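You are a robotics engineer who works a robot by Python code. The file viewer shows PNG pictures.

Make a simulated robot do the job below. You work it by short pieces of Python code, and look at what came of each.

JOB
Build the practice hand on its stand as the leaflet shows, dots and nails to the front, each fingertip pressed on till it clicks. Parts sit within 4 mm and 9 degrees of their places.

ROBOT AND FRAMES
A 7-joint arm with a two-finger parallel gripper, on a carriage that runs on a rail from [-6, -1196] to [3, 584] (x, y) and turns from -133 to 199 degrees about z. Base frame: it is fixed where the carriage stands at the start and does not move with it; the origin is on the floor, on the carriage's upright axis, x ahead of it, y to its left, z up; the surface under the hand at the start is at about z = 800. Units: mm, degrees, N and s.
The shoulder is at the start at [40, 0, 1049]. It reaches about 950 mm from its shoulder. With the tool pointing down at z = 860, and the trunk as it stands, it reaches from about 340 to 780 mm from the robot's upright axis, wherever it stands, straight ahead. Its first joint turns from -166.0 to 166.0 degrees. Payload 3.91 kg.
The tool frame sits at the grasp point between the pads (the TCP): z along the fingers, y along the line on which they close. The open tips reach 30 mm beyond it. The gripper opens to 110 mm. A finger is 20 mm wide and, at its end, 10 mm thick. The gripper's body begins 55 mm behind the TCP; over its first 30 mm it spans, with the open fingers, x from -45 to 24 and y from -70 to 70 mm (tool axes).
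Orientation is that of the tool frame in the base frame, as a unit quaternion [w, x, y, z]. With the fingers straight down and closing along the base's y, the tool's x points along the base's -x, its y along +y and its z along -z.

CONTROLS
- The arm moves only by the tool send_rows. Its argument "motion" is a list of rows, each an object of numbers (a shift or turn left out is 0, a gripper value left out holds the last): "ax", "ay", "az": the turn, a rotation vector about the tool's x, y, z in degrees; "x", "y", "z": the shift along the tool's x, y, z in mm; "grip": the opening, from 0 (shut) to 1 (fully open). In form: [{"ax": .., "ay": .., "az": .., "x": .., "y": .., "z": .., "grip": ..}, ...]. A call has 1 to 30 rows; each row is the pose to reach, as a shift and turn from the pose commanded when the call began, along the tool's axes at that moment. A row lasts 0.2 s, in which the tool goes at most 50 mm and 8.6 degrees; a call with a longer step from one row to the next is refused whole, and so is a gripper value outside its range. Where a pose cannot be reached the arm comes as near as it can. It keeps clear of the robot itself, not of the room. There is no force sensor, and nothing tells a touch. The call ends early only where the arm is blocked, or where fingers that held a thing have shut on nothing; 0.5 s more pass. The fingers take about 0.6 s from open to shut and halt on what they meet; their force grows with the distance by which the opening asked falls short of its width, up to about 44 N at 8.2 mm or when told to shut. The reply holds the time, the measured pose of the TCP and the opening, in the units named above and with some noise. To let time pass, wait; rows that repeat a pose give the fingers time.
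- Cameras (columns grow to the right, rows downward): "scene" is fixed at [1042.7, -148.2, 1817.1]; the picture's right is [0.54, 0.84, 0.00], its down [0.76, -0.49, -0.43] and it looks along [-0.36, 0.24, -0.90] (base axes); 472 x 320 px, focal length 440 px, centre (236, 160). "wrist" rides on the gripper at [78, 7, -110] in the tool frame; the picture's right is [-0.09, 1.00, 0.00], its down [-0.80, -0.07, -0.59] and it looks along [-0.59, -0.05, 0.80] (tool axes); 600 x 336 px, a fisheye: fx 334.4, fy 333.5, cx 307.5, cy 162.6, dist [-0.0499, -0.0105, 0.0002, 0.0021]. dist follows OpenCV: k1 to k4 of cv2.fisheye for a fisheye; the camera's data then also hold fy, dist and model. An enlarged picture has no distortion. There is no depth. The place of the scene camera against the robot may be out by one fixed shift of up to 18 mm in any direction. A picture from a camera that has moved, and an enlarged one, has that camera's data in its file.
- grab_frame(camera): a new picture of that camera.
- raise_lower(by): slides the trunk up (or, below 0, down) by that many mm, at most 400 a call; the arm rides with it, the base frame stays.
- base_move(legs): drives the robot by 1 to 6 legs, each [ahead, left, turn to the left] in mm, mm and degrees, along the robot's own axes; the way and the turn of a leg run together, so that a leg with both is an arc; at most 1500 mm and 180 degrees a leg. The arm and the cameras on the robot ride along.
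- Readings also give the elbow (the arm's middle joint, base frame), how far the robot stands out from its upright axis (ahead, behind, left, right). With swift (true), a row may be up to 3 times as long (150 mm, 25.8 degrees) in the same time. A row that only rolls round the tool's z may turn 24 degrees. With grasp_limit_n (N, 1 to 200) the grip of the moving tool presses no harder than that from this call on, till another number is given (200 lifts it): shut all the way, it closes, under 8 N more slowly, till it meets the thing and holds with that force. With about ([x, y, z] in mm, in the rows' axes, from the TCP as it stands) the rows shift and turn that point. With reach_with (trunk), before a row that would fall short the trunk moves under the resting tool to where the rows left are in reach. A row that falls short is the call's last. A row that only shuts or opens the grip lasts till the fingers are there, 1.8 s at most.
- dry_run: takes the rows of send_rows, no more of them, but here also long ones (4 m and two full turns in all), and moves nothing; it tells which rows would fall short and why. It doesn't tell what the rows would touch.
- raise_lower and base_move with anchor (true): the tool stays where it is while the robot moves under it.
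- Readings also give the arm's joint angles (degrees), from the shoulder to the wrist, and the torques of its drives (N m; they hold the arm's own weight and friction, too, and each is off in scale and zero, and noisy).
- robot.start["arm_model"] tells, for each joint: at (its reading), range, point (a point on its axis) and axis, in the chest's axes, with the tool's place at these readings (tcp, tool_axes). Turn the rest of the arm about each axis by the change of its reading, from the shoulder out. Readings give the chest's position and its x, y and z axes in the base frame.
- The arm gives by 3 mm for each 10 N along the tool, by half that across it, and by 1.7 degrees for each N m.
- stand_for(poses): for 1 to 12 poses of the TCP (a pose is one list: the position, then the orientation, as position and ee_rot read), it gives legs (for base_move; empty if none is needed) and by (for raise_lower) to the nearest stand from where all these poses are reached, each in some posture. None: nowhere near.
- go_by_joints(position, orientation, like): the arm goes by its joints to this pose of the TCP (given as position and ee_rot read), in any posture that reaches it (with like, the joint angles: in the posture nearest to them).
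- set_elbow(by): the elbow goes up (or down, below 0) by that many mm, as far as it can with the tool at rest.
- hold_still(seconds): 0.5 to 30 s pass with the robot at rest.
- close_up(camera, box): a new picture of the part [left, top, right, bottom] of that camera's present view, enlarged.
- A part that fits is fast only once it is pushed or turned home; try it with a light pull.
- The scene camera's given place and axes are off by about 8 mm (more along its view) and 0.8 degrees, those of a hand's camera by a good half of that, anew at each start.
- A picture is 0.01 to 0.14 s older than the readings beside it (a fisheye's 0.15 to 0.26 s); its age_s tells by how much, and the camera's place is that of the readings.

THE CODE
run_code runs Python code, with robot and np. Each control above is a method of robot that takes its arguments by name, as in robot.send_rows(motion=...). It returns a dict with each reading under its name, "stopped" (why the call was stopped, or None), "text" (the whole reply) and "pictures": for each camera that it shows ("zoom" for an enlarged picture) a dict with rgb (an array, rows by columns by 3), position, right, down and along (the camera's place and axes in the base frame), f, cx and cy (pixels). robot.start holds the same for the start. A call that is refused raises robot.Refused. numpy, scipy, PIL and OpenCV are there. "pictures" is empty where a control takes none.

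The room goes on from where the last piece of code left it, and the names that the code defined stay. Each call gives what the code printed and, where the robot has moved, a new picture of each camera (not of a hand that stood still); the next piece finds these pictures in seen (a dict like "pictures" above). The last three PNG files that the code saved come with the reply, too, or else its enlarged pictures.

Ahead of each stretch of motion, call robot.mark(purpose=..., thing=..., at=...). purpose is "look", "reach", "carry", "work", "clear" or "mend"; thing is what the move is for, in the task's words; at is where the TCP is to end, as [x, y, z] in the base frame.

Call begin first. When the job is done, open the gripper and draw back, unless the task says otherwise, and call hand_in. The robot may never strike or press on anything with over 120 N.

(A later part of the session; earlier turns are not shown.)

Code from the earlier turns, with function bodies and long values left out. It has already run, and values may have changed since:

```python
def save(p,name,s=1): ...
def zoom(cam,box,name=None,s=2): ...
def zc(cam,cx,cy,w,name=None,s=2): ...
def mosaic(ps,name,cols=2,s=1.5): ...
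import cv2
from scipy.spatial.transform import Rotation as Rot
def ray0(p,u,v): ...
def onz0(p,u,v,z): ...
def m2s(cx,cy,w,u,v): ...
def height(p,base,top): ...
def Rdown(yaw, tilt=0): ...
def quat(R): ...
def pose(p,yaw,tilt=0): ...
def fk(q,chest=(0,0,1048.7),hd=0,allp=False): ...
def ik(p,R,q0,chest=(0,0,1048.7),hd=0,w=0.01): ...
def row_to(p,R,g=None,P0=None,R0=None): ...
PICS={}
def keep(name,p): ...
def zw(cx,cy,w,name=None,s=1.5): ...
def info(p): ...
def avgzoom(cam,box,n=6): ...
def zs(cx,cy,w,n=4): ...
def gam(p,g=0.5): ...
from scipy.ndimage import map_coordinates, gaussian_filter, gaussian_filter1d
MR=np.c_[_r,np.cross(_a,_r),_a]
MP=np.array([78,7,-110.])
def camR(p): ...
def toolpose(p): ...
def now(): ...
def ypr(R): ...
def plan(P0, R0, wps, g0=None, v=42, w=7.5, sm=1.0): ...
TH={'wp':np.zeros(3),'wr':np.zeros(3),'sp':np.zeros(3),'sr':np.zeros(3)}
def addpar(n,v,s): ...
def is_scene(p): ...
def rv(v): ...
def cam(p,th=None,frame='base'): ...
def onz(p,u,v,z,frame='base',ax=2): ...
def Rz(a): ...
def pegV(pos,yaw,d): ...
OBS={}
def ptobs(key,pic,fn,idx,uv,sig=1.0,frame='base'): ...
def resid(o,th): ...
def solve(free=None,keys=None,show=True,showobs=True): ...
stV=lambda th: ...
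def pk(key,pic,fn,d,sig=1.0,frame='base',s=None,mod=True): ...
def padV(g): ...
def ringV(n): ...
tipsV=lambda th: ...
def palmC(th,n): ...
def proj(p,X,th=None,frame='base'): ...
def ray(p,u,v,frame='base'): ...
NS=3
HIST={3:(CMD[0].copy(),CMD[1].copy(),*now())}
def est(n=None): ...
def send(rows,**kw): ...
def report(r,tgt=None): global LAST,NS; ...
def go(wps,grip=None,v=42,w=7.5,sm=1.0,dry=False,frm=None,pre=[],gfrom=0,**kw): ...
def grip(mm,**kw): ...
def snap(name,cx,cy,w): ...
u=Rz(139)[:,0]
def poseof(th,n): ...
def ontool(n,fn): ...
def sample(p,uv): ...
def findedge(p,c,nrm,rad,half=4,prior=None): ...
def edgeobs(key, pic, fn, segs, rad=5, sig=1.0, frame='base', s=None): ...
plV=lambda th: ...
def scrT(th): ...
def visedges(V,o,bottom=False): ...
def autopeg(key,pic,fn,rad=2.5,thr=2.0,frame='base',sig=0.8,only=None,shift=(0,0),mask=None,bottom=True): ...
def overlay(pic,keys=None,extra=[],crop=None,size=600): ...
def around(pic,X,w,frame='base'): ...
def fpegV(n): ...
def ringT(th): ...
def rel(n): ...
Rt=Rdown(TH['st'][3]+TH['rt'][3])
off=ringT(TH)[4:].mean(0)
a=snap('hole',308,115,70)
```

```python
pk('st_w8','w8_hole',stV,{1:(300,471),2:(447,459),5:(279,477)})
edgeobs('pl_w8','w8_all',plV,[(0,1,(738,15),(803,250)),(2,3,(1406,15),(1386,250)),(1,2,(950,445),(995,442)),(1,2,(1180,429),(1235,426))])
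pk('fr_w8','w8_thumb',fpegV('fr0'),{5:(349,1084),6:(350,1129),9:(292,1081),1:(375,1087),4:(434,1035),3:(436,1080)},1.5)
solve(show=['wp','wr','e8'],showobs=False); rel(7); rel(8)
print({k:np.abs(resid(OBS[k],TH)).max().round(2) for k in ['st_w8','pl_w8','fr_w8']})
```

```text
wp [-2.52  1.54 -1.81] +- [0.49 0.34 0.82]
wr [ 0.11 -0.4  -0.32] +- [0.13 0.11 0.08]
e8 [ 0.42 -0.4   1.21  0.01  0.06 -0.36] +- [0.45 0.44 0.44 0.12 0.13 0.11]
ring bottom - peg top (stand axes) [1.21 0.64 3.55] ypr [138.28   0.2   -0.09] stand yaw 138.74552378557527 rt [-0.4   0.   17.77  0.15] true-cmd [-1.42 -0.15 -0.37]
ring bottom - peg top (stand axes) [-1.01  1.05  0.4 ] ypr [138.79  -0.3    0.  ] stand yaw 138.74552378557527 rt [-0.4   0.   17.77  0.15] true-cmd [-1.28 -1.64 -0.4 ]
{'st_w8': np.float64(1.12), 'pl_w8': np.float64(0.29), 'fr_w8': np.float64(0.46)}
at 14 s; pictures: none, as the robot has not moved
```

```python
def nudge(d,n=1,**kw):
    R=est()[1]; d=R.T@np.array(d,float)
    r=send([dict(x=float(d[0]*k/n),y=float(d[1]*k/n),z=float(d[2]*k/n)) for k in range(1,n+1)],**kw); report(r); return r
nudge(Rz(TH['st'][3])@[0.9,-0.95,0])
a=snap('hole',308,115,70); snap('all',308,150,200); snap('thumb',568,25,50)
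mosaic([a,PICS['w9_all'],PICS['w9_thumb']],'a.png',s=1.2)
```

```text
#9 t 14.5 P [723.54 -54.07 893.84] ypr [139.09  -0.2    0.1 ] P-cmd [-2.01 -2.16 -1.43] [0.22 0.11 0.05] read-cmd [-0.25 -0.69 -1.37] grip 42.6 
   q [20.7, 72.7, 4.3, 38.7, -4.4, 68.8, 23.4] tq [-0.07, -24.37, 0.73, -6.99, -0.36, -0.13, -0.04] elbow [392.0, 56.3, 1195.0] chest [1.9, 182.2, 1119.5]
at 15 s; pictures: scene, wrist, a.png
```

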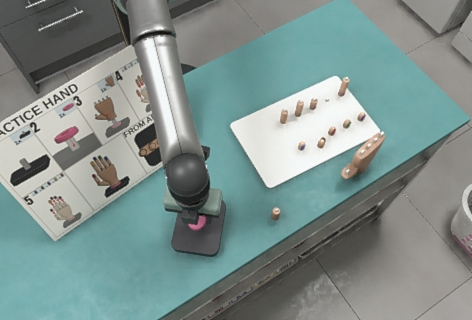

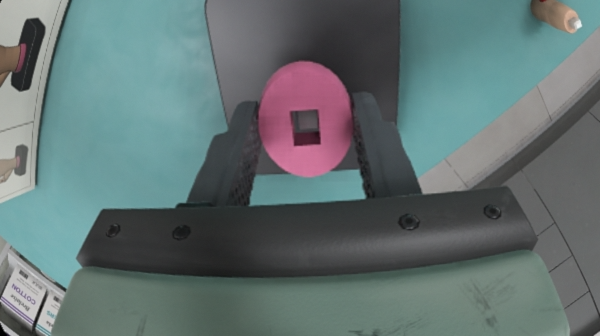

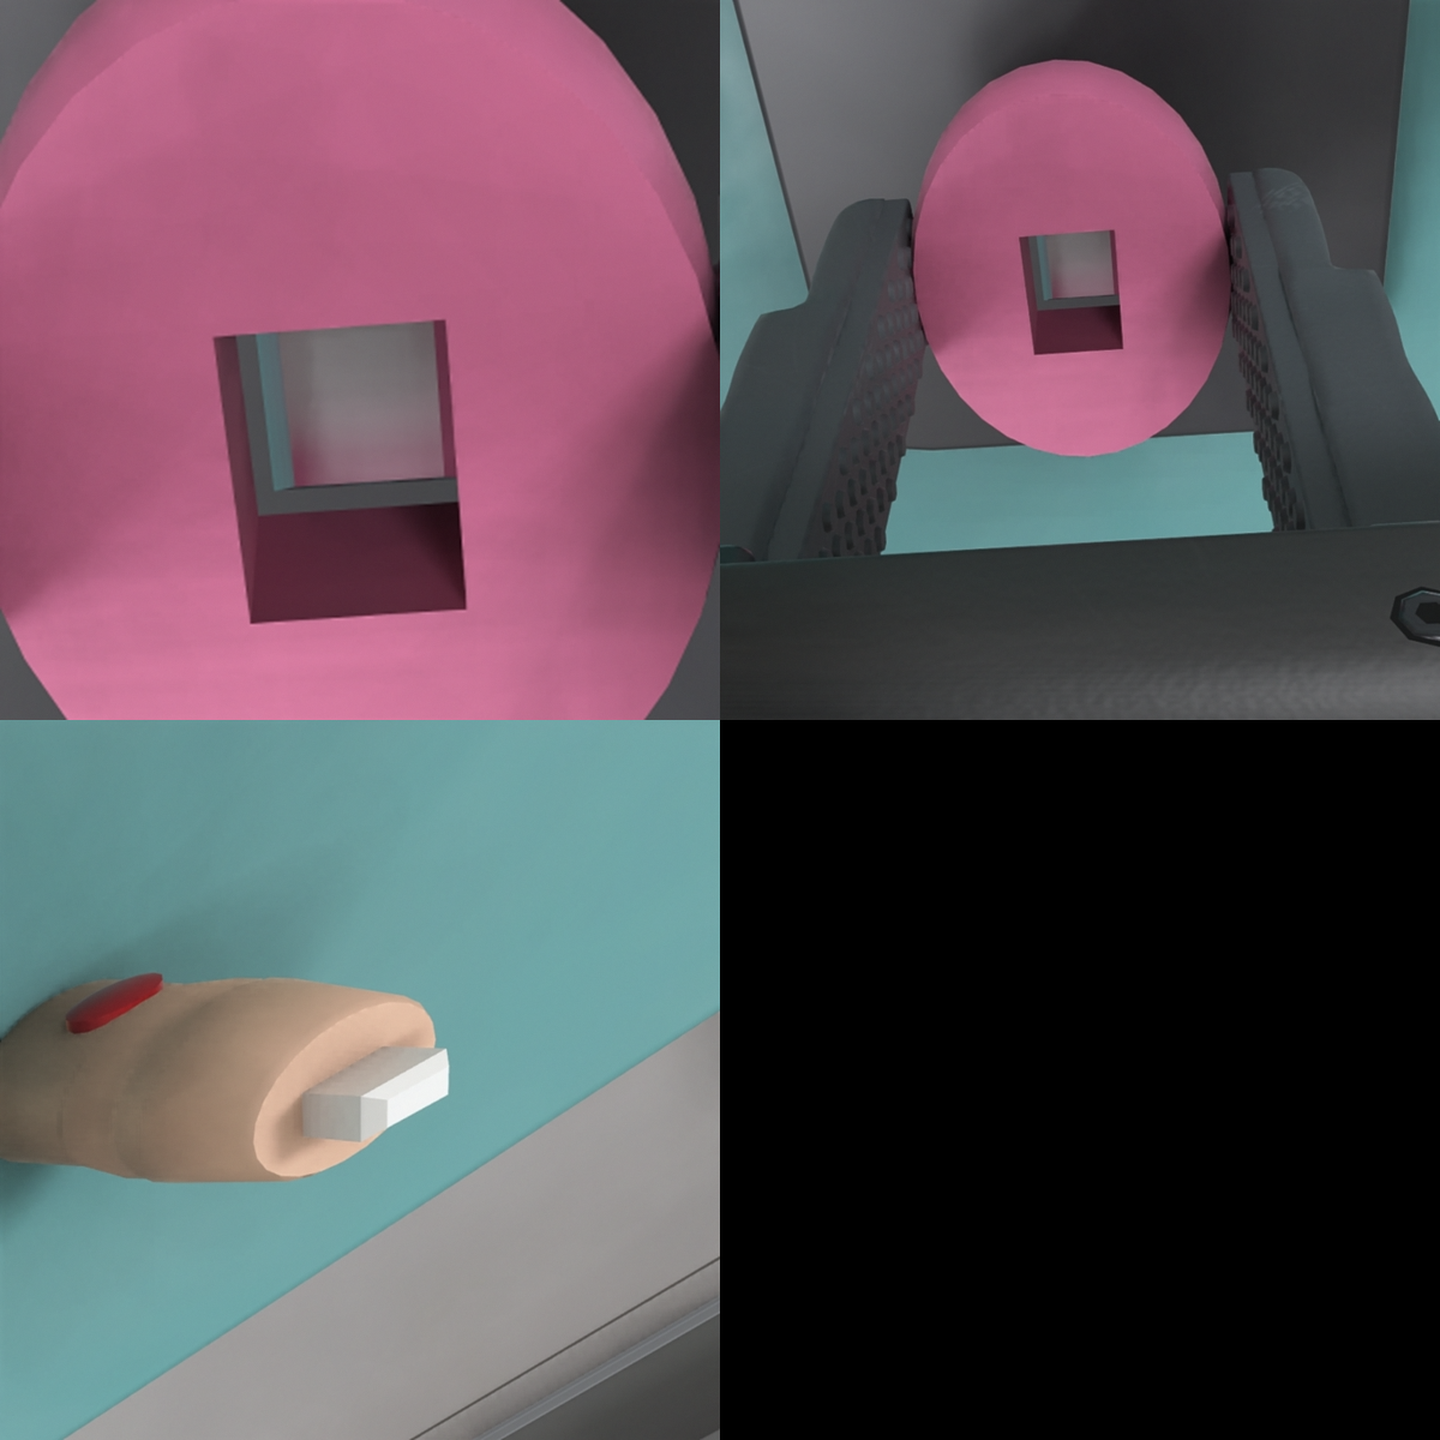

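```python
pk('st_w9','w9_hole',stV,{1:(295,486),2:(444,476),5:(273,490)})
edgeobs('pl_w9','w9_all',plV,[(0,1,(735,15),(798,250)),(2,3,(1408,15),(1387,250)),(1,2,(950,450),(995,447)),(1,2,(1180,435),(1235,432))])
pk('fr_w9','w9_thumb',fpegV('fr0'),{5:(360,1095),6:(361,1142),9:(303,1092),1:(387,1099),4:(446,1048),3:(448,1094)},1.5)
solve(show=['e9'],showobs=False); rel(8); rel(9)
print({k:np.abs(resid(OBS[k],TH)).max().round(2) for k in ['st_w9','pl_w9','fr_w9']})
for n in (3,4,6,7,8,9): P,R=est(n); print(n,P-HIST[n][0],Rot.from_matrix(R@HIST[n][1].T).as_rotvec(degrees=True),TH['e%d'%n],(HIST[n][4]['position']-P) if n>3 else '')
```

```text
e9 [ 0.68 -0.38 -0.43  0.03 -0.02 -0.01] +- [0.41 0.41 0.41 0.11 0.12 0.1 ]
ring bottom - peg top (stand axes) [-0.98  1.04  0.47] ypr [138.78  -0.3    0.01] stand yaw 138.74483807792947 rt [-0.35  0.01 17.69  0.14] true-cmd [-1.42 -1.57 -0.31]
ring bottom - peg top (stand axes) [-0.83  0.8  -1.08] ypr [139.08  -0.2    0.07] stand yaw 138.74483807792947 rt [-0.35  0.01 17.69  0.14] true-cmd [-1.33 -2.55 -1.85]
{'st_w9': np.float64(0.38), 'pl_w9': np.float64(0.24), 'fr_w9': np.float64(0.52)}
3 [ 0.41 -0.56  2.01] [ 0.42 -0.22 -0.31] [ 1.6   0.94  0.68  0.11 -0.1  -0.5 ] 
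4 [ 0.35  0.1  -1.23] [ 0.33  0.01 -0.19] [ 0.04 -0.85 -0.28 -0.03 -0.03  0.09] [ 0.36 -0.3   2.33]
6 [-0.21 -0.67 -1.71] [0.19 0.02 0.43] [-0.29  1.66 -1.45  0.01  0.16  0.4 ] [0.47 0.18 1.53]
7 [-1.56 -0.08 -0.28] [ 0.16 -0.13 -0.17] [-1.2   1.19  0.99 -0.02 -0.04 -0.  ] [0.74 0.07 0.59]
8 [-1.42 -1.57 -0.31] [ 0.36  0.12 -0.25] [ 0.29 -0.33  1.3  -0.    0.07 -0.36] [-0.49  2.08  0.04]
9 [-1.33 -2.55 -1.85] [0.25 0.08 0.05] [ 0.68 -0.38 -0.43  0.03 -0.02 -0.01] [1.08 1.85 0.49]
at 15 s; pictures: none, as the robot has not moved
```

```python
z0=est()[0][2]
r=nudge(Rz(TH['st'][3])@[0.4,-0.3,-9],n=3)
zz=(HIST[NS][2][2]+r['position'][2])/2; print('went down',z0-zz)
if z0-zz>6:
    r=nudge([0,0,-31.2],n=4)
a=snap('hole',308,125,90); snap('all',308,150,200)
mosaic([a,PICS['w%d_all'%NS]],'a.png',s=1.2)
mosaic([keep('s11',zs(200,222,70))],'b.png',cols=1)
```

```text
#10 t 15.5 P [724.06 -53.05 884.25] ypr [138.98  -0.35   0.15] P-cmd [-1.4  -1.59 -2.02] [ 0.29  0.25 -0.06] read-cmd [-1.36 -1.24 -0.26] grip 42.6 
   q [20.6, 73.9, 4.2, 38.0, -4.4, 68.7, 23.6] tq [-1.06, -24.24, 1.55, -7.2, -0.02, -1.04, -0.12] elbow [396.1, 53.4, 1186.9] chest [1.5, 182.1, 1119.5]
went down 8.289410601104464
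#11 t 16.7 P [724.13 -51.81 854.66] ypr [139.1   -0.27   0.2 ] P-cmd [-1.46 -0.2  -0.41] [0.2  0.22 0.06] read-cmd [-0.79 -0.59 -1.16] grip 42.6 
   q [20.5, 76.9, 4.1, 36.8, -4.4, 66.9, 23.5] tq [-0.88, -24.03, 1.52, -7.42, 0.03, -0.98, -0.13] elbow [399.3, 53.7, 1169.4] chest [1.5, 182.1, 1119.5]
at 17 s; pictures: scene, wrist, a.png, b.png
```

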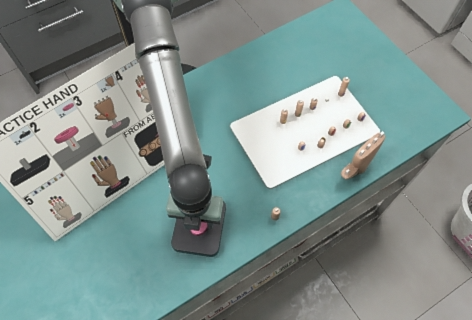

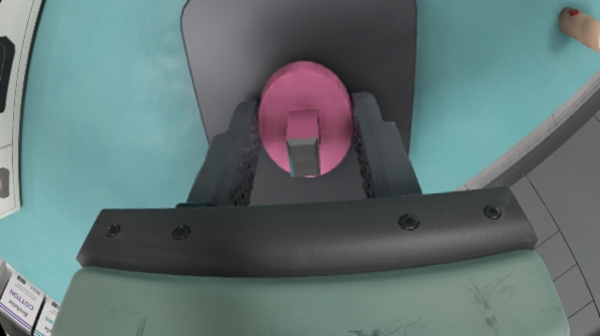

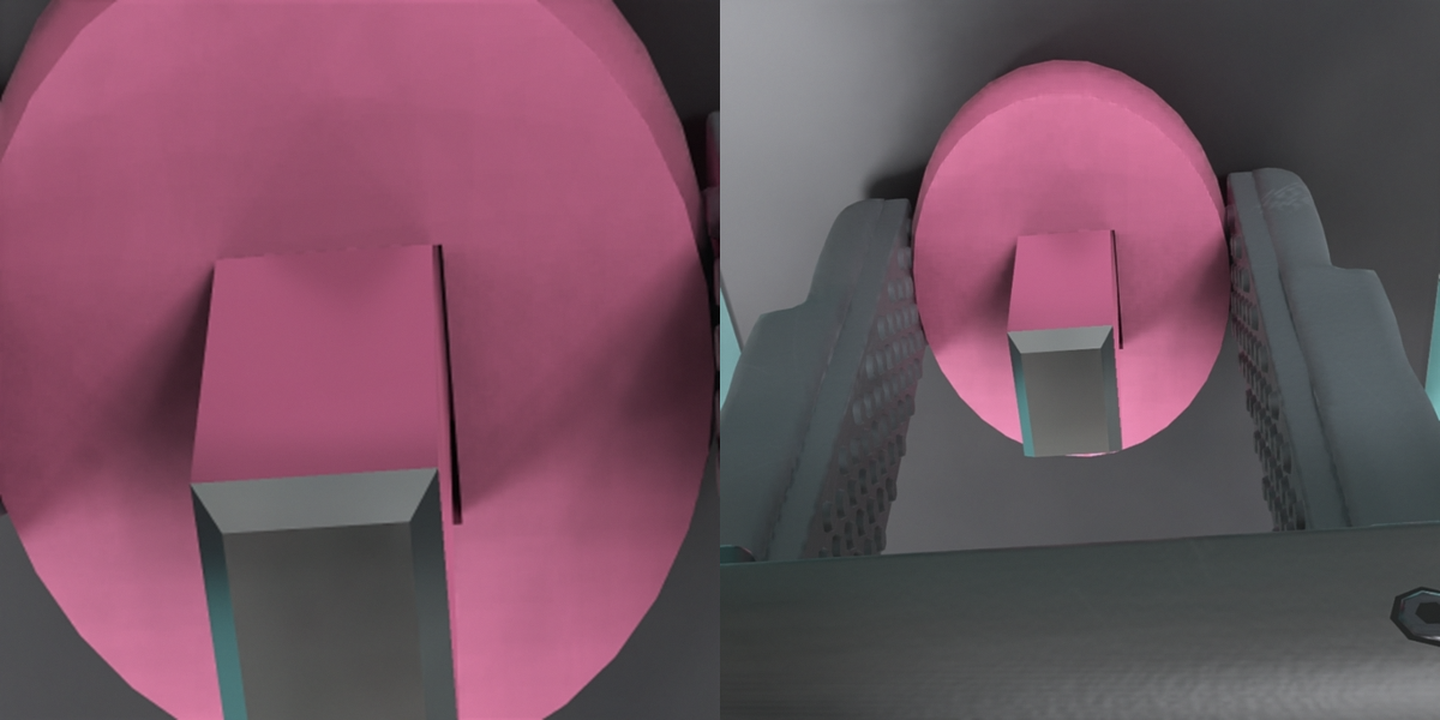

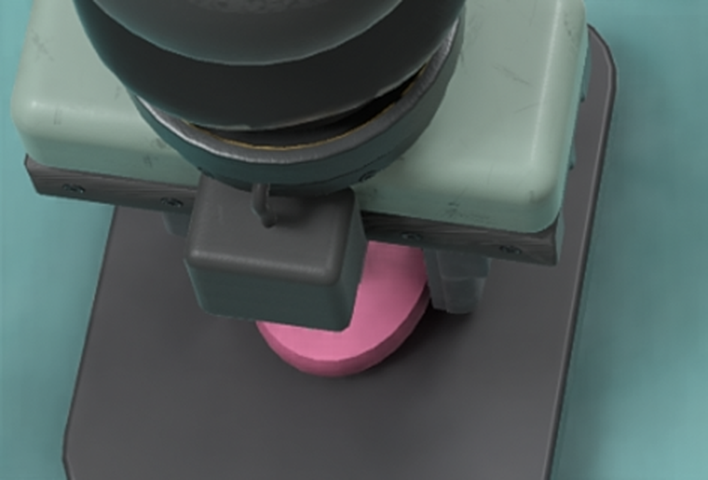

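```python
pk('st_w11','w11_all',stV,{0:(1022,353),3:(1100,348),4:(1007,331),7:(1112,325),1:(1033,456),2:(1109,452)})
solve(free=['e11'],keys=['st_w11'],show=False,showobs=False)
autopeg('st_w11b','w11_hole',stV,only=lambda e:e[1]<8); autopeg('st_w11','w11_all',stV,only=lambda e:e[1]<8)
OBS['ringon']=dict(kind='fn',fn=lambda th:((Rz(th['st'][3]).T@(ontool(11,ringT)(th).mean(0)-th['st'][:3]))[:2]-[-0.2,-0.2])/0.12)
solve(show=['wp','wr','e11'],showobs=False); rel(11)
print('palm top outline',[(Rz(TH['pm0'][3]).T@(onz(PICS['s0_palm'],(a-708)/1.5,(b-480)/1.5,912)-TH['pm0'][:3])).round(1) for a,b in [(830,890),(833,915),(860,945),(1190,555),(1275,598),(1286,630)]])
robot.mark(purpose='clear',thing='pink ring',at=[724,-53,925])
grip(60)
Rp=Rdown(TH['pm0'][3]+90,15); pc=TH['pm0'][:3].copy()
def tcp_for(c,R,zt): return np.array(c,float)-R[:,2]*zt   # tool-axis point zt lies at c
G=tcp_for([pc[0],pc[1],905],Rp,15)
robot.mark(purpose='reach',thing='palm',at=G.round(1).tolist())
wp=[([724,-52,930],Rdown(139),None),([725,200,1000],Rdown(170,10),None),(G+[-12,-2,75],Rp,None),(G+[-4,-1,42],Rp,None,25)]
if go(wp,dry=True): go(wp,grip=110,gfrom=2)
mosaic([snap('all',308,130,260),snap('l',245,120,90),snap('r',372,110,90),snap('t',190,70,70)],'a.png',s=1.2)
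mosaic([keep('s13',zs(200,222,60))],'b.png',cols=1)
```

```text
wp [-2.7   1.55 -1.8 ] +- [0.47 0.31 0.81]
wr [ 0.16 -0.41 -0.32] +- [0.12 0.1  0.08]
e11 [ 0.36 -1.26  1.88  0.02  0.14 -0.07] +- [0.39 0.38 0.44 0.2  0.19 0.16]
ring bottom - peg top (stand axes) [ -0.17  -0.19 -37.69] ypr [139.03  -0.39   0.28] stand yaw 138.75592454307358 rt [-0.41  0.01 17.77  0.14] true-cmd [-1.1  -1.46  1.48]
palm top outline [array([-42.2,   8.1, -14.5]), array([-45. ,   5.1, -14.5]), array([-45.9,  -0.7, -14.5]), array([ 39.9,   8.4, -14.5]), array([ 43.4,  -4.7, -14.5]), array([ 40.3,  -9.3, -14.5])]
#12 t 17.2 P [725.14 -51.21 854.12] ypr [139.    -0.3    0.23] P-cmd [-0.46  0.4  -0.95] [ 0.19  0.27 -0.03] read-cmd [ 0.31  0.31 -1.86] grip 59.5 
   q [20.4, 77.0, 4.1, 36.4, -4.3, 67.0, 23.6] tq [-0.08, -24.73, 0.97, -6.79, -0.32, -0.09, -0.07] elbow [398.7, 54.9, 1169.3] chest [1.8, 182.2, 1119.5]
16 every row is in reach
#13 t 20.9 P [796.52 360.41 961.59] ypr [189.86  14.88  -0.31] P-cmd [-0.26 -2.26  0.1 ] [ 0.29  0.17 -0.05] read-cmd [-0.99 -1.18 -0.09] grip 109.8 
   q [-8.8, 68.8, 14.0, 37.9, -15.6, 59.5, 9.0] tq [0.4, -24.5, 1.61, -6.56, -0.36, -0.44, -0.11] elbow [402.9, 253.1, 1223.9] chest [2.4, 182.9, 1118.7]
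at 21 s; pictures: scene, wrist, a.png, b.png
```

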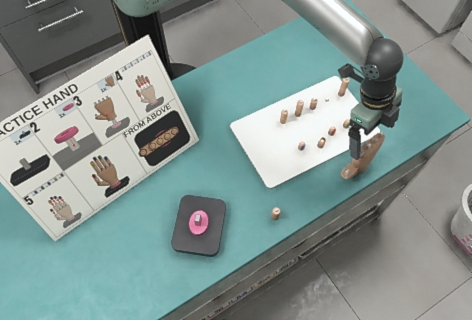

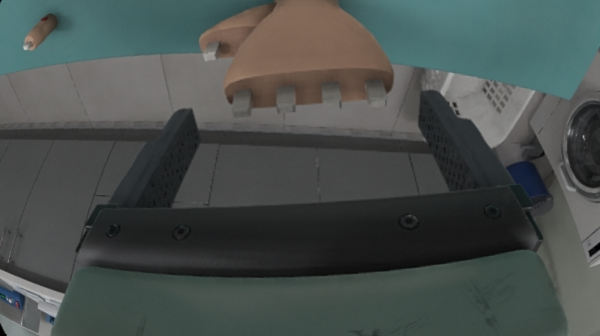

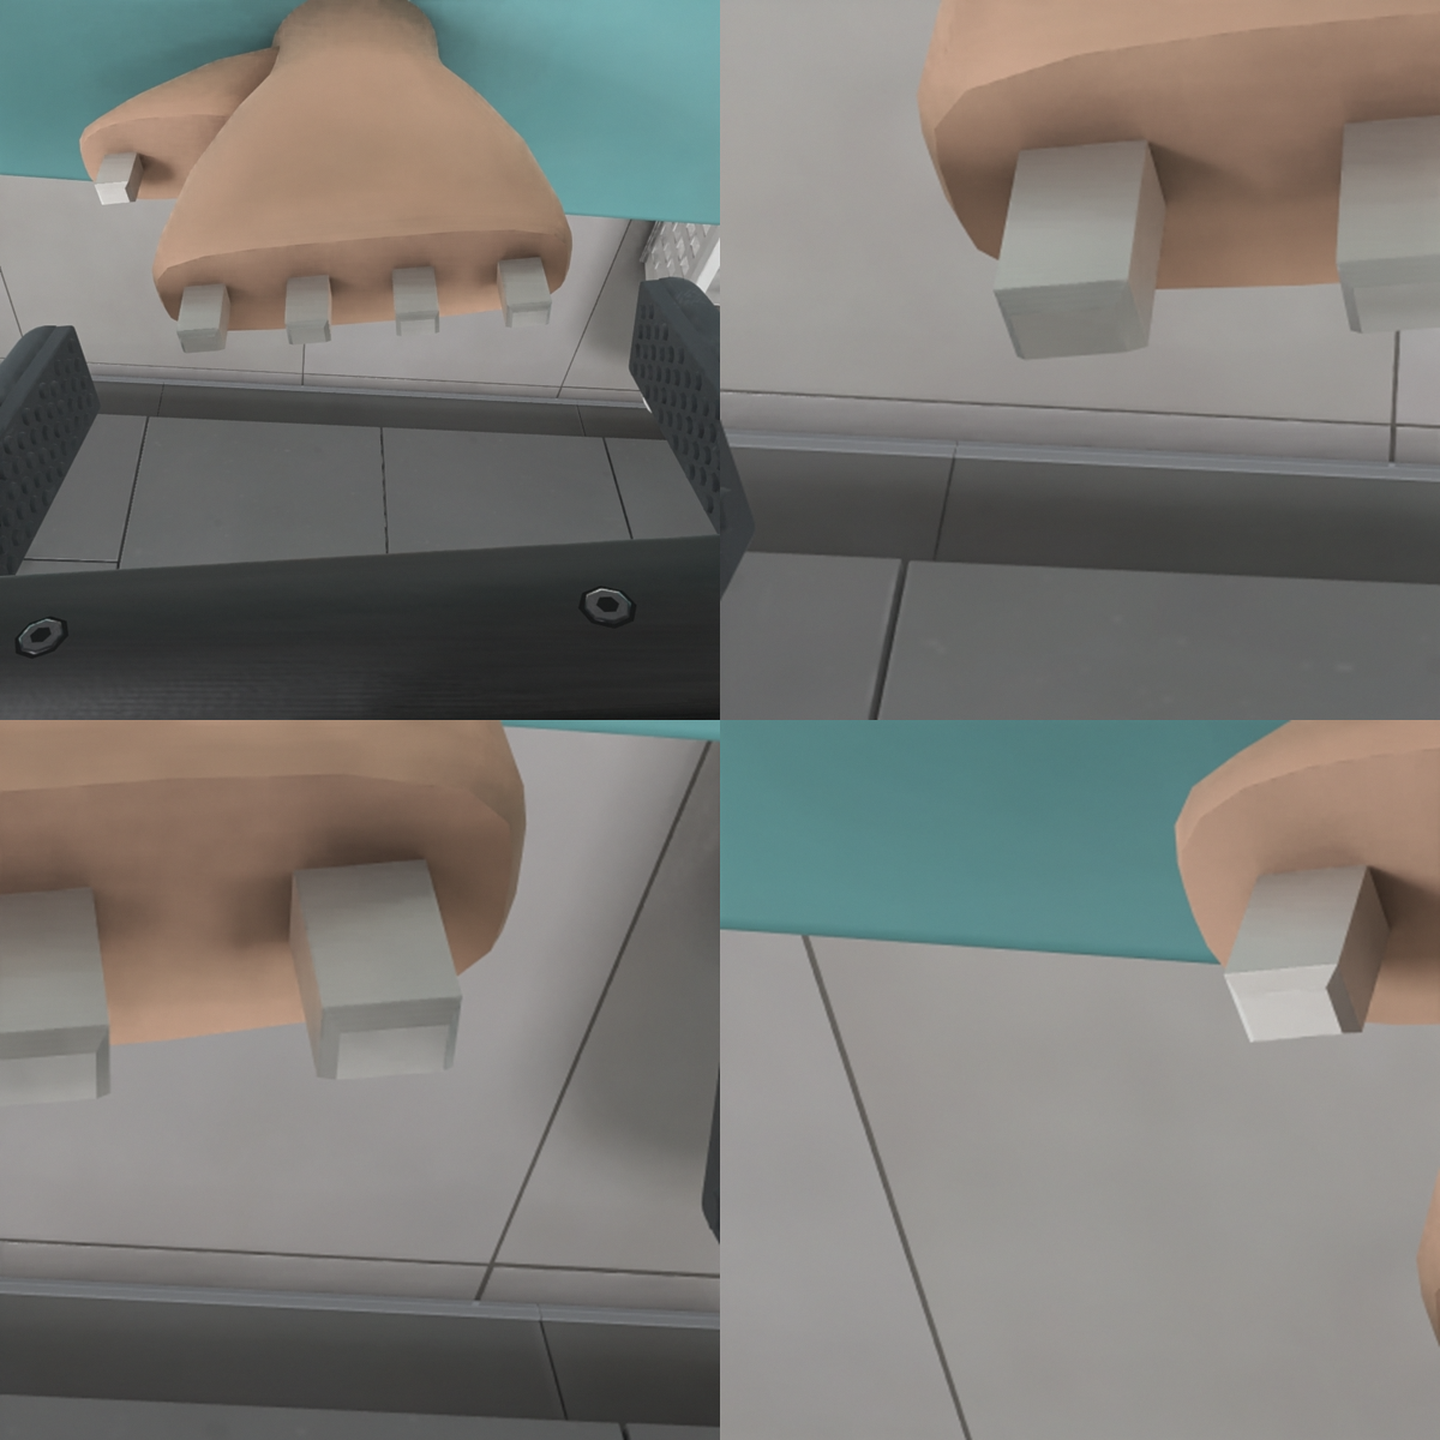

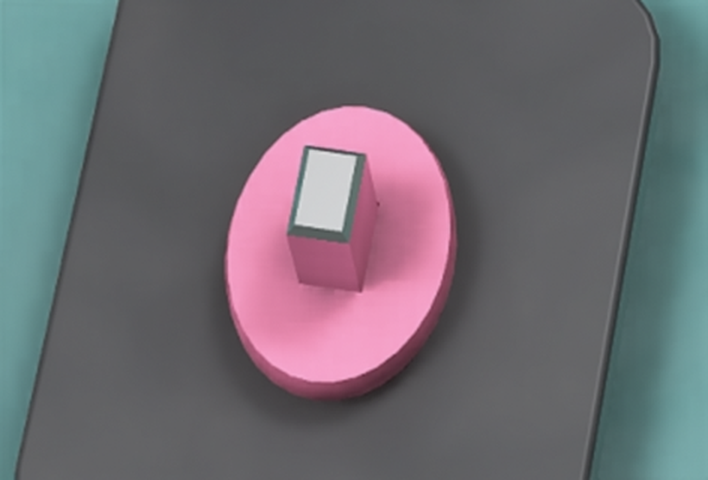

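```python
addpar('ppd',[4.5,3.2,1,1.6,14],[1,1,.5,1,3])
def palmL(th,i):
    s,t,dz=th['pmd']; c=[-t,0,-dz] if i==0 else [(i-2.5)*s,0,0]; return pegV(np.array(c,float),0,th['ppd'])
def xf(v,X):
    R=Rz(v[3]) if len(v)==4 else Rz(v[3])@rv([v[4],v[5],0]); return X@R.T+v[:3]
def ppegV(n,i): return lambda th:xf(th[n],palmL(th,i))
pk('pm13_1','w13_l',ppegV('pm0',1),{5:(994,288),4:(1126,280),9:(1019,150),8:(1147,141),11:(1166,204),2:(1023,359),7:(1148,347)})
pk('pm13_4','w13_r',ppegV('pm0',4),{5:(323,1007),4:(461,997),6:(317,1076),9:(294,871),8:(426,860),1:(339,1034),2:(337,1079),3:(445,1070),0:(448,1027)})
pk('pm13_0','w13_t',ppegV('pm0',0),{5:(1224,973),4:(1337,964),1:(1239,993),0:(1326,987),2:(1252,1042),3:(1341,1034),7:(1362,1031),8:(1368,865),9:(1259,875)})
solve(show=False,showobs=False)
snap('m',308,95,80); snap('thumb',35,38,50); snap('foot',305,20,110)
def findshift(pic,fn,rng=25,frame='base',only=None):
    p=PICS[pic]; V=fn(TH); q=proj(p,V,None,frame); E=visedges(V,cam(p,None,frame)[0],True); C=[];N=[]
    for e in E:
        if only and not only(e): continue
        a,b=q[list(e)]; L=np.linalg.norm(b-a)
        if L<6: continue
        t=(b-a)/L
        for f in np.linspace(.15,.85,max(2,int(L/6))): C.append(a+(b-a)*f); N.append([-t[1],t[0]])
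    C=np.array(C);N=np.array(N); sample(p,C); F=gaussian_filter(p['_f'],(.7,.7,0)); gy,gx=np.gradient(F,axis=(0,1)); H,W=F.shape[:2]
    d=np.arange(-rng,rng+1); sc=np.zeros((len(d),len(d)))
    for c,n in zip(C,N):
        ix=np.clip(int(c[0])+d,0,W-1); iy=np.clip(int(c[1])+d,0,H-1)
        sc+=np.sqrt(np.linalg.norm(gx[np.ix_(iy,ix)]*n[0]+gy[np.ix_(iy,ix)]*n[1],axis=2))
    j,i=np.unravel_index(sc.argmax(),sc.shape); return np.array([d[i],d[j]],float)
sh=findshift('w13_thumb',fpegV('fr0')); print(sh,autopeg('fr_w13','w13_thumb',fpegV('fr0'),shift=sh))
for k in ('pm_s','pm_w1','pm_s2'): OBS.pop(k)
for it in range(2):
    print([autopeg('pm13_%d'%i,'w13_'+k,ppegV('pm0',i),thr=1.5) for i,k in enumerate('tlmmr')],[autopeg('pm1_%d'%i,'w1_palm',ppegV('pm0',i)) for i in range(5)],[autopeg('pms_%d'%i,'s0_palm' if i else 's0_palmth',ppegV('pm0',i)) for i in range(5)])
    solve(show=it and ['wp','wr','sp','sr','st','tab','pm0','pmd','ppd','e13','fr0'],showobs=it)
print(est(13)[0]-HIST[13][0])
def ell(a,b,z,n=48,c=0): t=np.linspace(0,2*np.pi,n+1); return np.c_[c+a*np.cos(t),b*np.sin(t),z+0*t]
H=TH['tab'][0]-TH['pm0'][2]; print('foot below peg tops',H, 'stand shift',findshift('s13',stV,8,only=lambda e:e[1]<8))
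mosaic([overlay(k,extra=[proj(PICS[k],xf(TH['pm0'],ell(26,19,H)))],size=700) for k in ['w13_foot','w1_palm','s0_palmth','w13_m']],'a.png',s=1)
```

```text
[-3. -1.] 22
[29, 27, 29, 32, 31] [12, 11, 15, 15, 15] [20, 23, 21, 20, 21]
[31, 27, 30, 31, 31] [11, 11, 16, 16, 15] [20, 23, 21, 21, 21]
wp [-2.76  1.53 -1.74] +- [0.45 0.28 0.78]
wr [ 0.17 -0.4  -0.33] +- [0.1  0.09 0.07]
sp [ -0.21  -6.85 -20.04] +- [1.38 1.53 1.79]
sr [ 0.85 -0.11 -0.1 ] +- [0.07 0.08 0.09]
st [724.22 -53.34 864.66 138.75] +- [0.5  0.41 0.88 0.11]
tab [798.95] +- [0.92]
pm0 [804.47 363.98 926.77  99.95] +- [0.88 0.7  0.88 0.1 ]
pmd [23.   63.98 60.1 ] +- [0.05 0.14 0.16]
fr0 [799.29 110.96 846.75  80.16] +- [0.62 0.41 0.93 0.44]
e13 [ 0.14  0.46 -0.6  -0.07  0.03  0.09] +- [0.65 0.69 0.4  0.08 0.12 0.09]
ppd [ 4.54  3.03  1.02  1.53 16.04] +- [0.01 0.01 0.01 0.03 0.05]
{'st_s0': 0.21, 'st_w1': 0.44, 'st_w2': 0.15, 'pad2L': 0.41, 'pad2R': 0.96, 'pad0L': 0.24, 'pad0R': 0.24, 'r0_s': 0.36, 'r0_w': 0.39, 'r1_w': 0.27, 'r1_s': 0.57, 't_s1': 0.45, 't_s2': 0.03, 't_s3': 0.07, 't_w1': 0.2, 't_w2': 0.13, 'r1_w3': 0.24, 't_w3': 0.3, 'r1_w4': 0.29, 't_w4': 0.11, 'e45': 0.07, 'pl_s0': 0.3, 'pl_w1': 0.09, 'pl_w6': 0.16, 'pl_w6b': 0.18, 'pl_w2': 0.05, 'st_w6': 0.21, 'fr_w6': 0.2, 'fr_s': 0.83, 'fr_w0': 0.29, 'rt6': 0.36, 'rtz': 0.24, 'st_w7': 0.27, 'pl_w7': 0.12, 'fr_w7': 0.55, 'st_w8': 0.69, 'pl_w8': 0.12, 'fr_w8': 0.25, 'st_w9': 0.25, 'pl_w9': 0.11, 'fr_w9': 0.24, 'st_w11': 0.45, 'st_w11b': 0.21, 'ringon': 0.16, 'pm13_1': 0.17, 'pm13_4': 0.24, 'pm13_0': 0.52, 'fr_w13': 0.39, 'pm13_2': 0.2, 'pm13_3': 0.26, 'pm1_0': 0.35, 'pm1_1': 0.59, 'pm1_2': 0.26, 'pm1_3': 0.22, 'pm1_4': 0.68, 'pms_0': 0.38, 'pms_1': 0.29, 'pms_2': 0.17, 'pms_3': 0.34, 'pms_4': 0.26}
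[-0.12 -1.8  -0.51]
foot below peg tops -127.81213756601232 stand shift [0. 0.]
at 21 s; pictures: a.png
```

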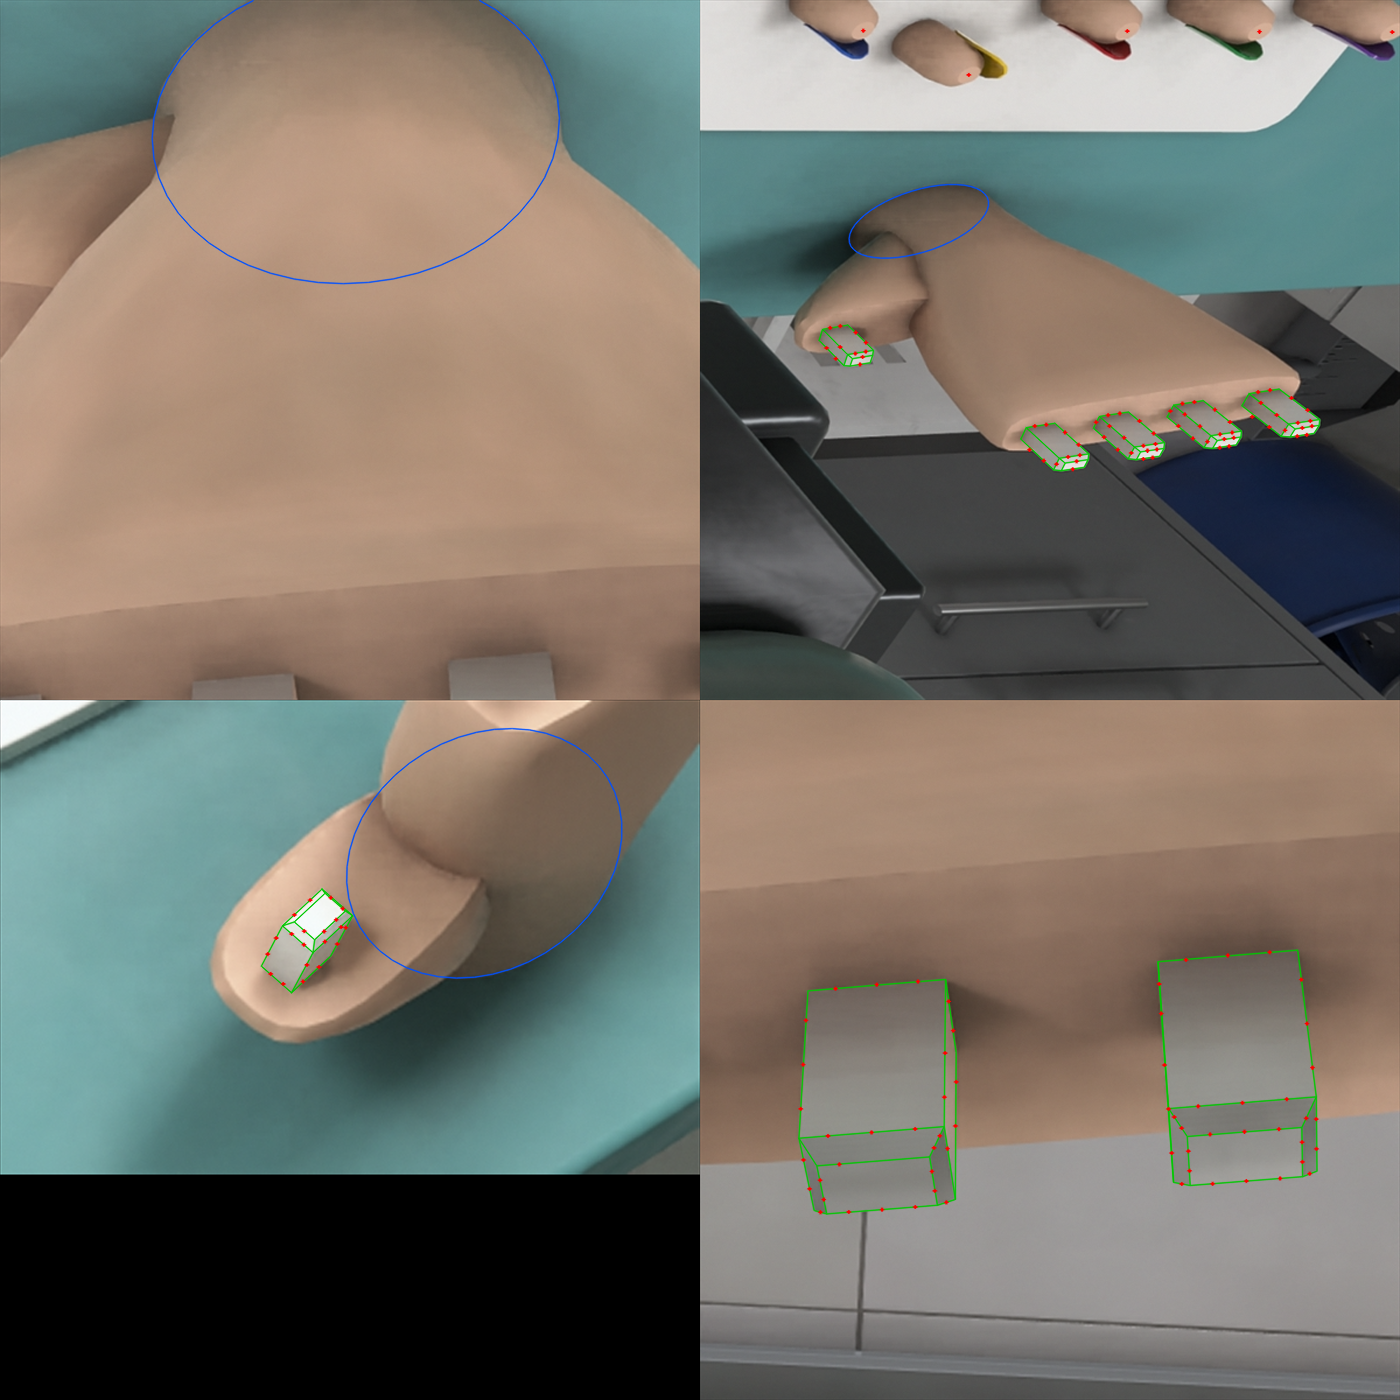

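```python
pc=TH['pm0'][:3].copy(); Rp=Rdown(TH['pm0'][3]+90,15)
G=tcp_for([pc[0],pc[1],905.5],Rp,8)
robot.mark(purpose='reach',thing='palm',at=G.round(1).tolist())
go([(G+[0,0,20],Rp,None),(G,Rp,None)],frm=est(),v=18,sm=0.5)
def fish(X,n=None):
    # base point -> pixel of the full wrist picture
    P,R=est(n); c=(MR@rv(TH['wr'])).T@(R.T@(np.array(X)-P)-MP-TH['wp'])
    r=np.hypot(c[0],c[1]); t=np.arctan2(r,c[2]); td=t*(1-0.0499*t**2-0.0105*t**4+0.0002*t**6+0.0021*t**8)
    return np.array([307.5+334.4*td*c[0]/r,162.6+333.5*td*c[1]/r])
def snapat(name,X,w=70):
    c=fish(X); return snap(name,float(np.clip(c[0],w/2,600-w/2)),float(np.clip(c[1],w/2,336-w/2)),w)
def track(items,free=(),rng=30,show=True,w=70):
    # items: (name, vertex fn, opts); fits this stop's pose (and the free parameters) to the pegs
    n=NS; keys=[]; fr=['e%d'%n]+list(free)
    for name,fn,o in items:
        snapat(name,fn(TH)[:8].mean(0),w); k='w%d_%s'%(n,name)
        sh=findshift(k,fn,rng if not keys else max(10,rng//2),only=o.get('only'))
        if autopeg(k,k,fn,shift=sh,**o): keys.append(k); solve(fr,keys,False,False)
    for name,fn,o in items: k='w%d_%s'%(n,name); autopeg(k,k,fn,**o)
    keys=[k for k in ['w%d_%s'%(n,i[0]) for i in items] if k in OBS]; solve(fr,keys,show and list(free),False)
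    P,R=est(); print('  fit',{k:(len(OBS[k]['uv']),round(float(np.sqrt(np.mean(resid(OBS[k],TH)**2))),2)) for k in keys},'\n  true',P,ypr(R),'true-cmd',P-HIST[n][0],Rot.from_matrix(R@HIST[n][1].T).as_rotvec(degrees=True))
    return keys
track([('p%d'%i,ppegV('pm0',i),{}) for i in (1,2,3,4)]+[('thumb',fpegV('fr0'),{})])
print('off target',est()[0]-G)
```

```text
#14 t 22.0 P [803.64 364.13 913.16] ypr [189.96  15.12   0.04] P-cmd [ 0.92 -1.1  -0.59] [0.21 0.07 0.04] read-cmd [ 0.28 -1.14 -0.34] grip 109.8 
   q [-9.6, 74.5, 13.3, 34.0, -15.9, 57.4, 8.8] tq [0.06, -25.08, 1.52, -6.94, -0.38, -0.51, -0.08] elbow [409.0, 256.8, 1188.8] chest [2.6, 183.0, 1118.7]
  fit {'w14_p1': (22, 0.55), 'w14_p2': (33, 0.22), 'w14_p3': (26, 0.23), 'w14_p4': (31, 0.28), 'w14_thumb': (21, 0.32)} 
  true [803.23 363.39 915.27] [189.91  15.24   0.08] true-cmd [ 0.51 -1.85  1.52] [ 0.18 -0.05 -0.  ]
off target [ 0.8  -0.24  2.04]
at 22 s; pictures: scene, wrist, 263_zoom.png, 264_zoom.png, 265_zoom.png
```

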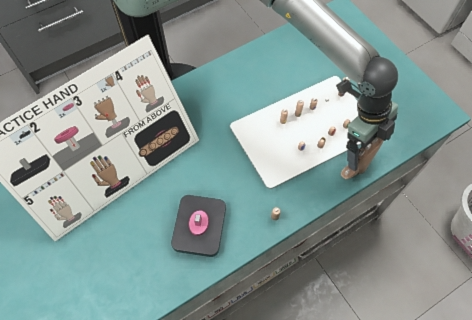

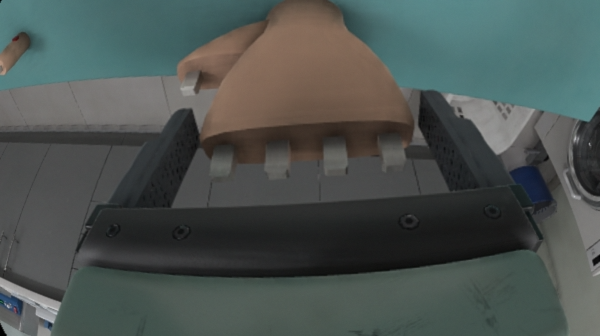

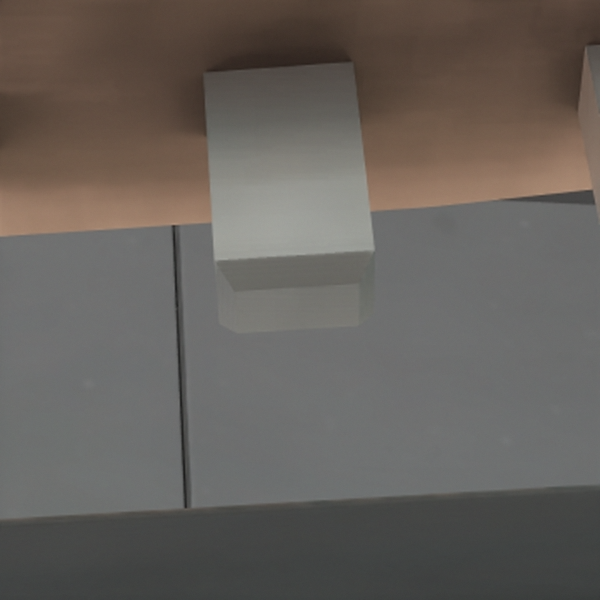

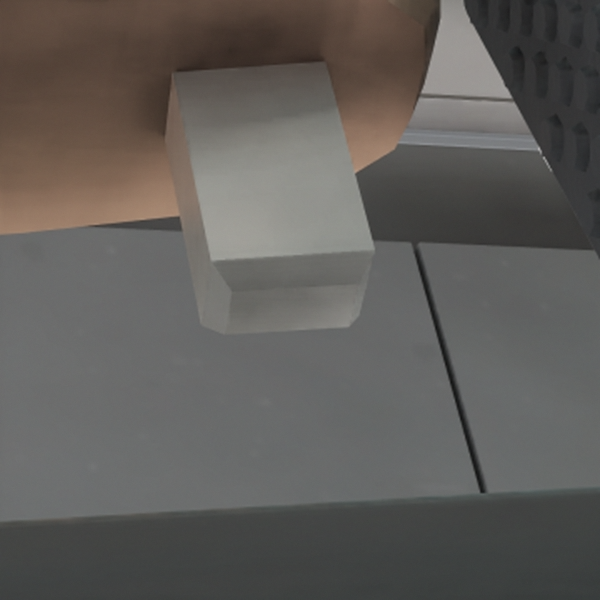

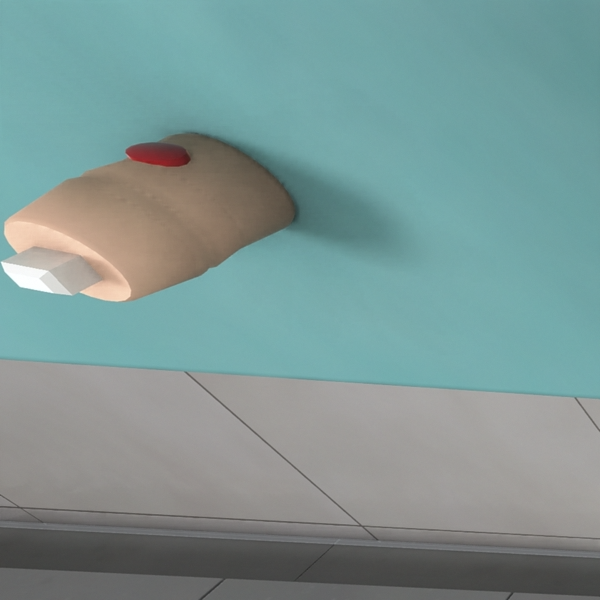

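```python
grip(0,grasp_limit_n=42)
def held(fn,tilt):
    M=Rdown(0,tilt); return lambda th:fn(th)@M
def toH(v,tilt,n=None):
    P,R=est(n); RH=R@Rdown(0,tilt).T; e=Rot.from_matrix(RH.T@Rz(v[3])).as_euler('ZYX',degrees=True)
    return np.r_[RH.T@(v[:3]-P),e[0],e[2],e[1]]
addpar('pmH',toH(TH['pm0'],15,14),[3,3,3,3,3,3]); print('before',TH['pmH'])
def trackheld(items,par,rng=30,w=70):
    n=NS; keys=[]; P,R=est()
    for name,fn,o in items:
        snapat(name,P+R@fn(TH)[:8].mean(0),w); k='w%d_%s'%(n,name)
        sh=findshift(k,fn,rng,'tool',only=o.get('only'))
        if autopeg(k,k,fn,shift=sh,frame='tool',**o): keys.append(k); solve([par],keys,False,False)
    for name,fn,o in items: k='w%d_%s'%(n,name); autopeg(k,k,fn,frame='tool',**o)
    keys=[k for k in keys if k in OBS]; solve([par],keys); return keys
ks=trackheld([('p%d'%i,held(ppegV('pmH',i),15),{}) for i in (2,3,4,1,0)],'pmH')
mosaic([overlay(k,size=450) for k in ks],'a.png',cols=3,s=1)
```

```text
#15 t 23.0 P [803.48 364.04 913.61] ypr [189.95  15.15   0.02] P-cmd [ 0.76 -1.2  -0.14] [0.22 0.05 0.03] read-cmd [ 0.18 -1.34  0.06] grip 92.1 
   q [-9.6, 74.4, 13.3, 34.1, -15.9, 57.3, 8.8] tq [0.01, -24.86, 1.51, -7.25, -0.34, -0.35, -0.1] elbow [409.0, 256.8, 1188.8] chest [2.5, 183.0, 1118.7]
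before [ -1.38  -0.36  11.49 -89.97   0.24  -0.08]
pmH [ -1.32   0.04  13.99 -90.02   0.22  -0.02] +- [0.03 0.01 0.02 0.03 0.03 0.01]
{'w15_p2': 0.27, 'w15_p3': 0.36, 'w15_p4': 0.3, 'w15_p1': 0.45, 'w15_p0': 0.42}
at 23 s; pictures: scene, wrist, a.png
```

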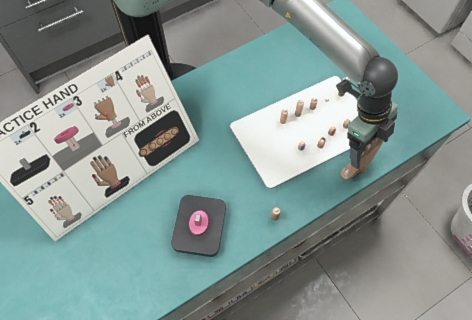

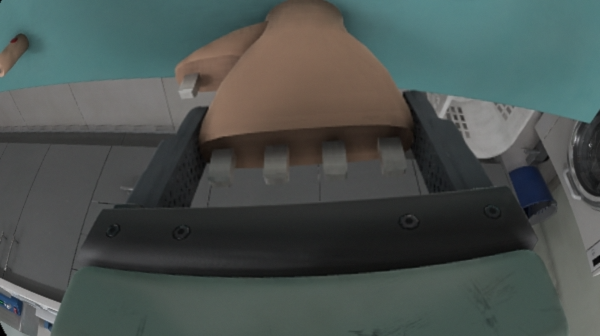

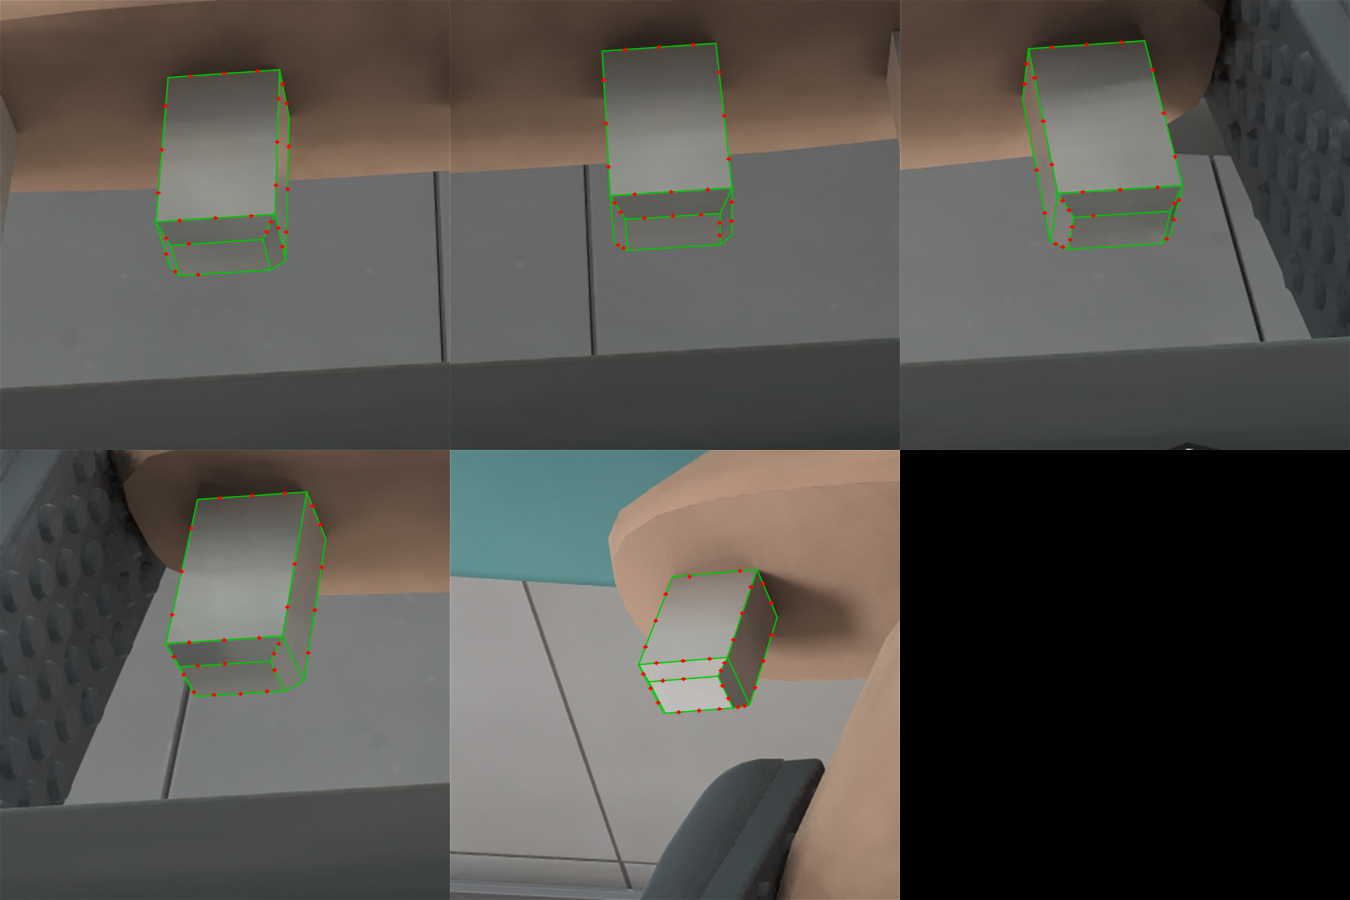

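```python
a=snap('thumb',35,float(np.clip(fish(TH['fr0'][:3])[1],35,300)),70)
for k in ('w14_thumb','w15_thumb','w14_p3','w15_p3'): print(k,[PICS[k][q] for q in ('f','cx','cy','age_s')])
def rewarp(p,ref):
    s=ref['f']/p['f']; M=np.array([[s,0,ref['cx']-.5-s*(p['cx']-.5)],[0,s,ref['cy']-.5-s*(p['cy']-.5)]]); return dict(rgb=cv2.warpAffine(p['rgb'],M,(600,600)))
mosaic([PICS['w14_thumb'],rewarp(a,PICS['w14_thumb']),PICS['w14_p3'],rewarp(PICS['w15_p3'],PICS['w14_p3'])],'a.png',s=1.2)
```

```text
w14_thumb [799.4, 1328.8, 652.7, 0.233]
w15_thumb [805.6, 1333.7, 647.1, 0.234]
w14_p3 [2238.2, 100.8, 240.3, 0.233]
w15_p3 [2238.2, 105.3, 205.8, 0.234]
at 23 s; pictures: a.png
```

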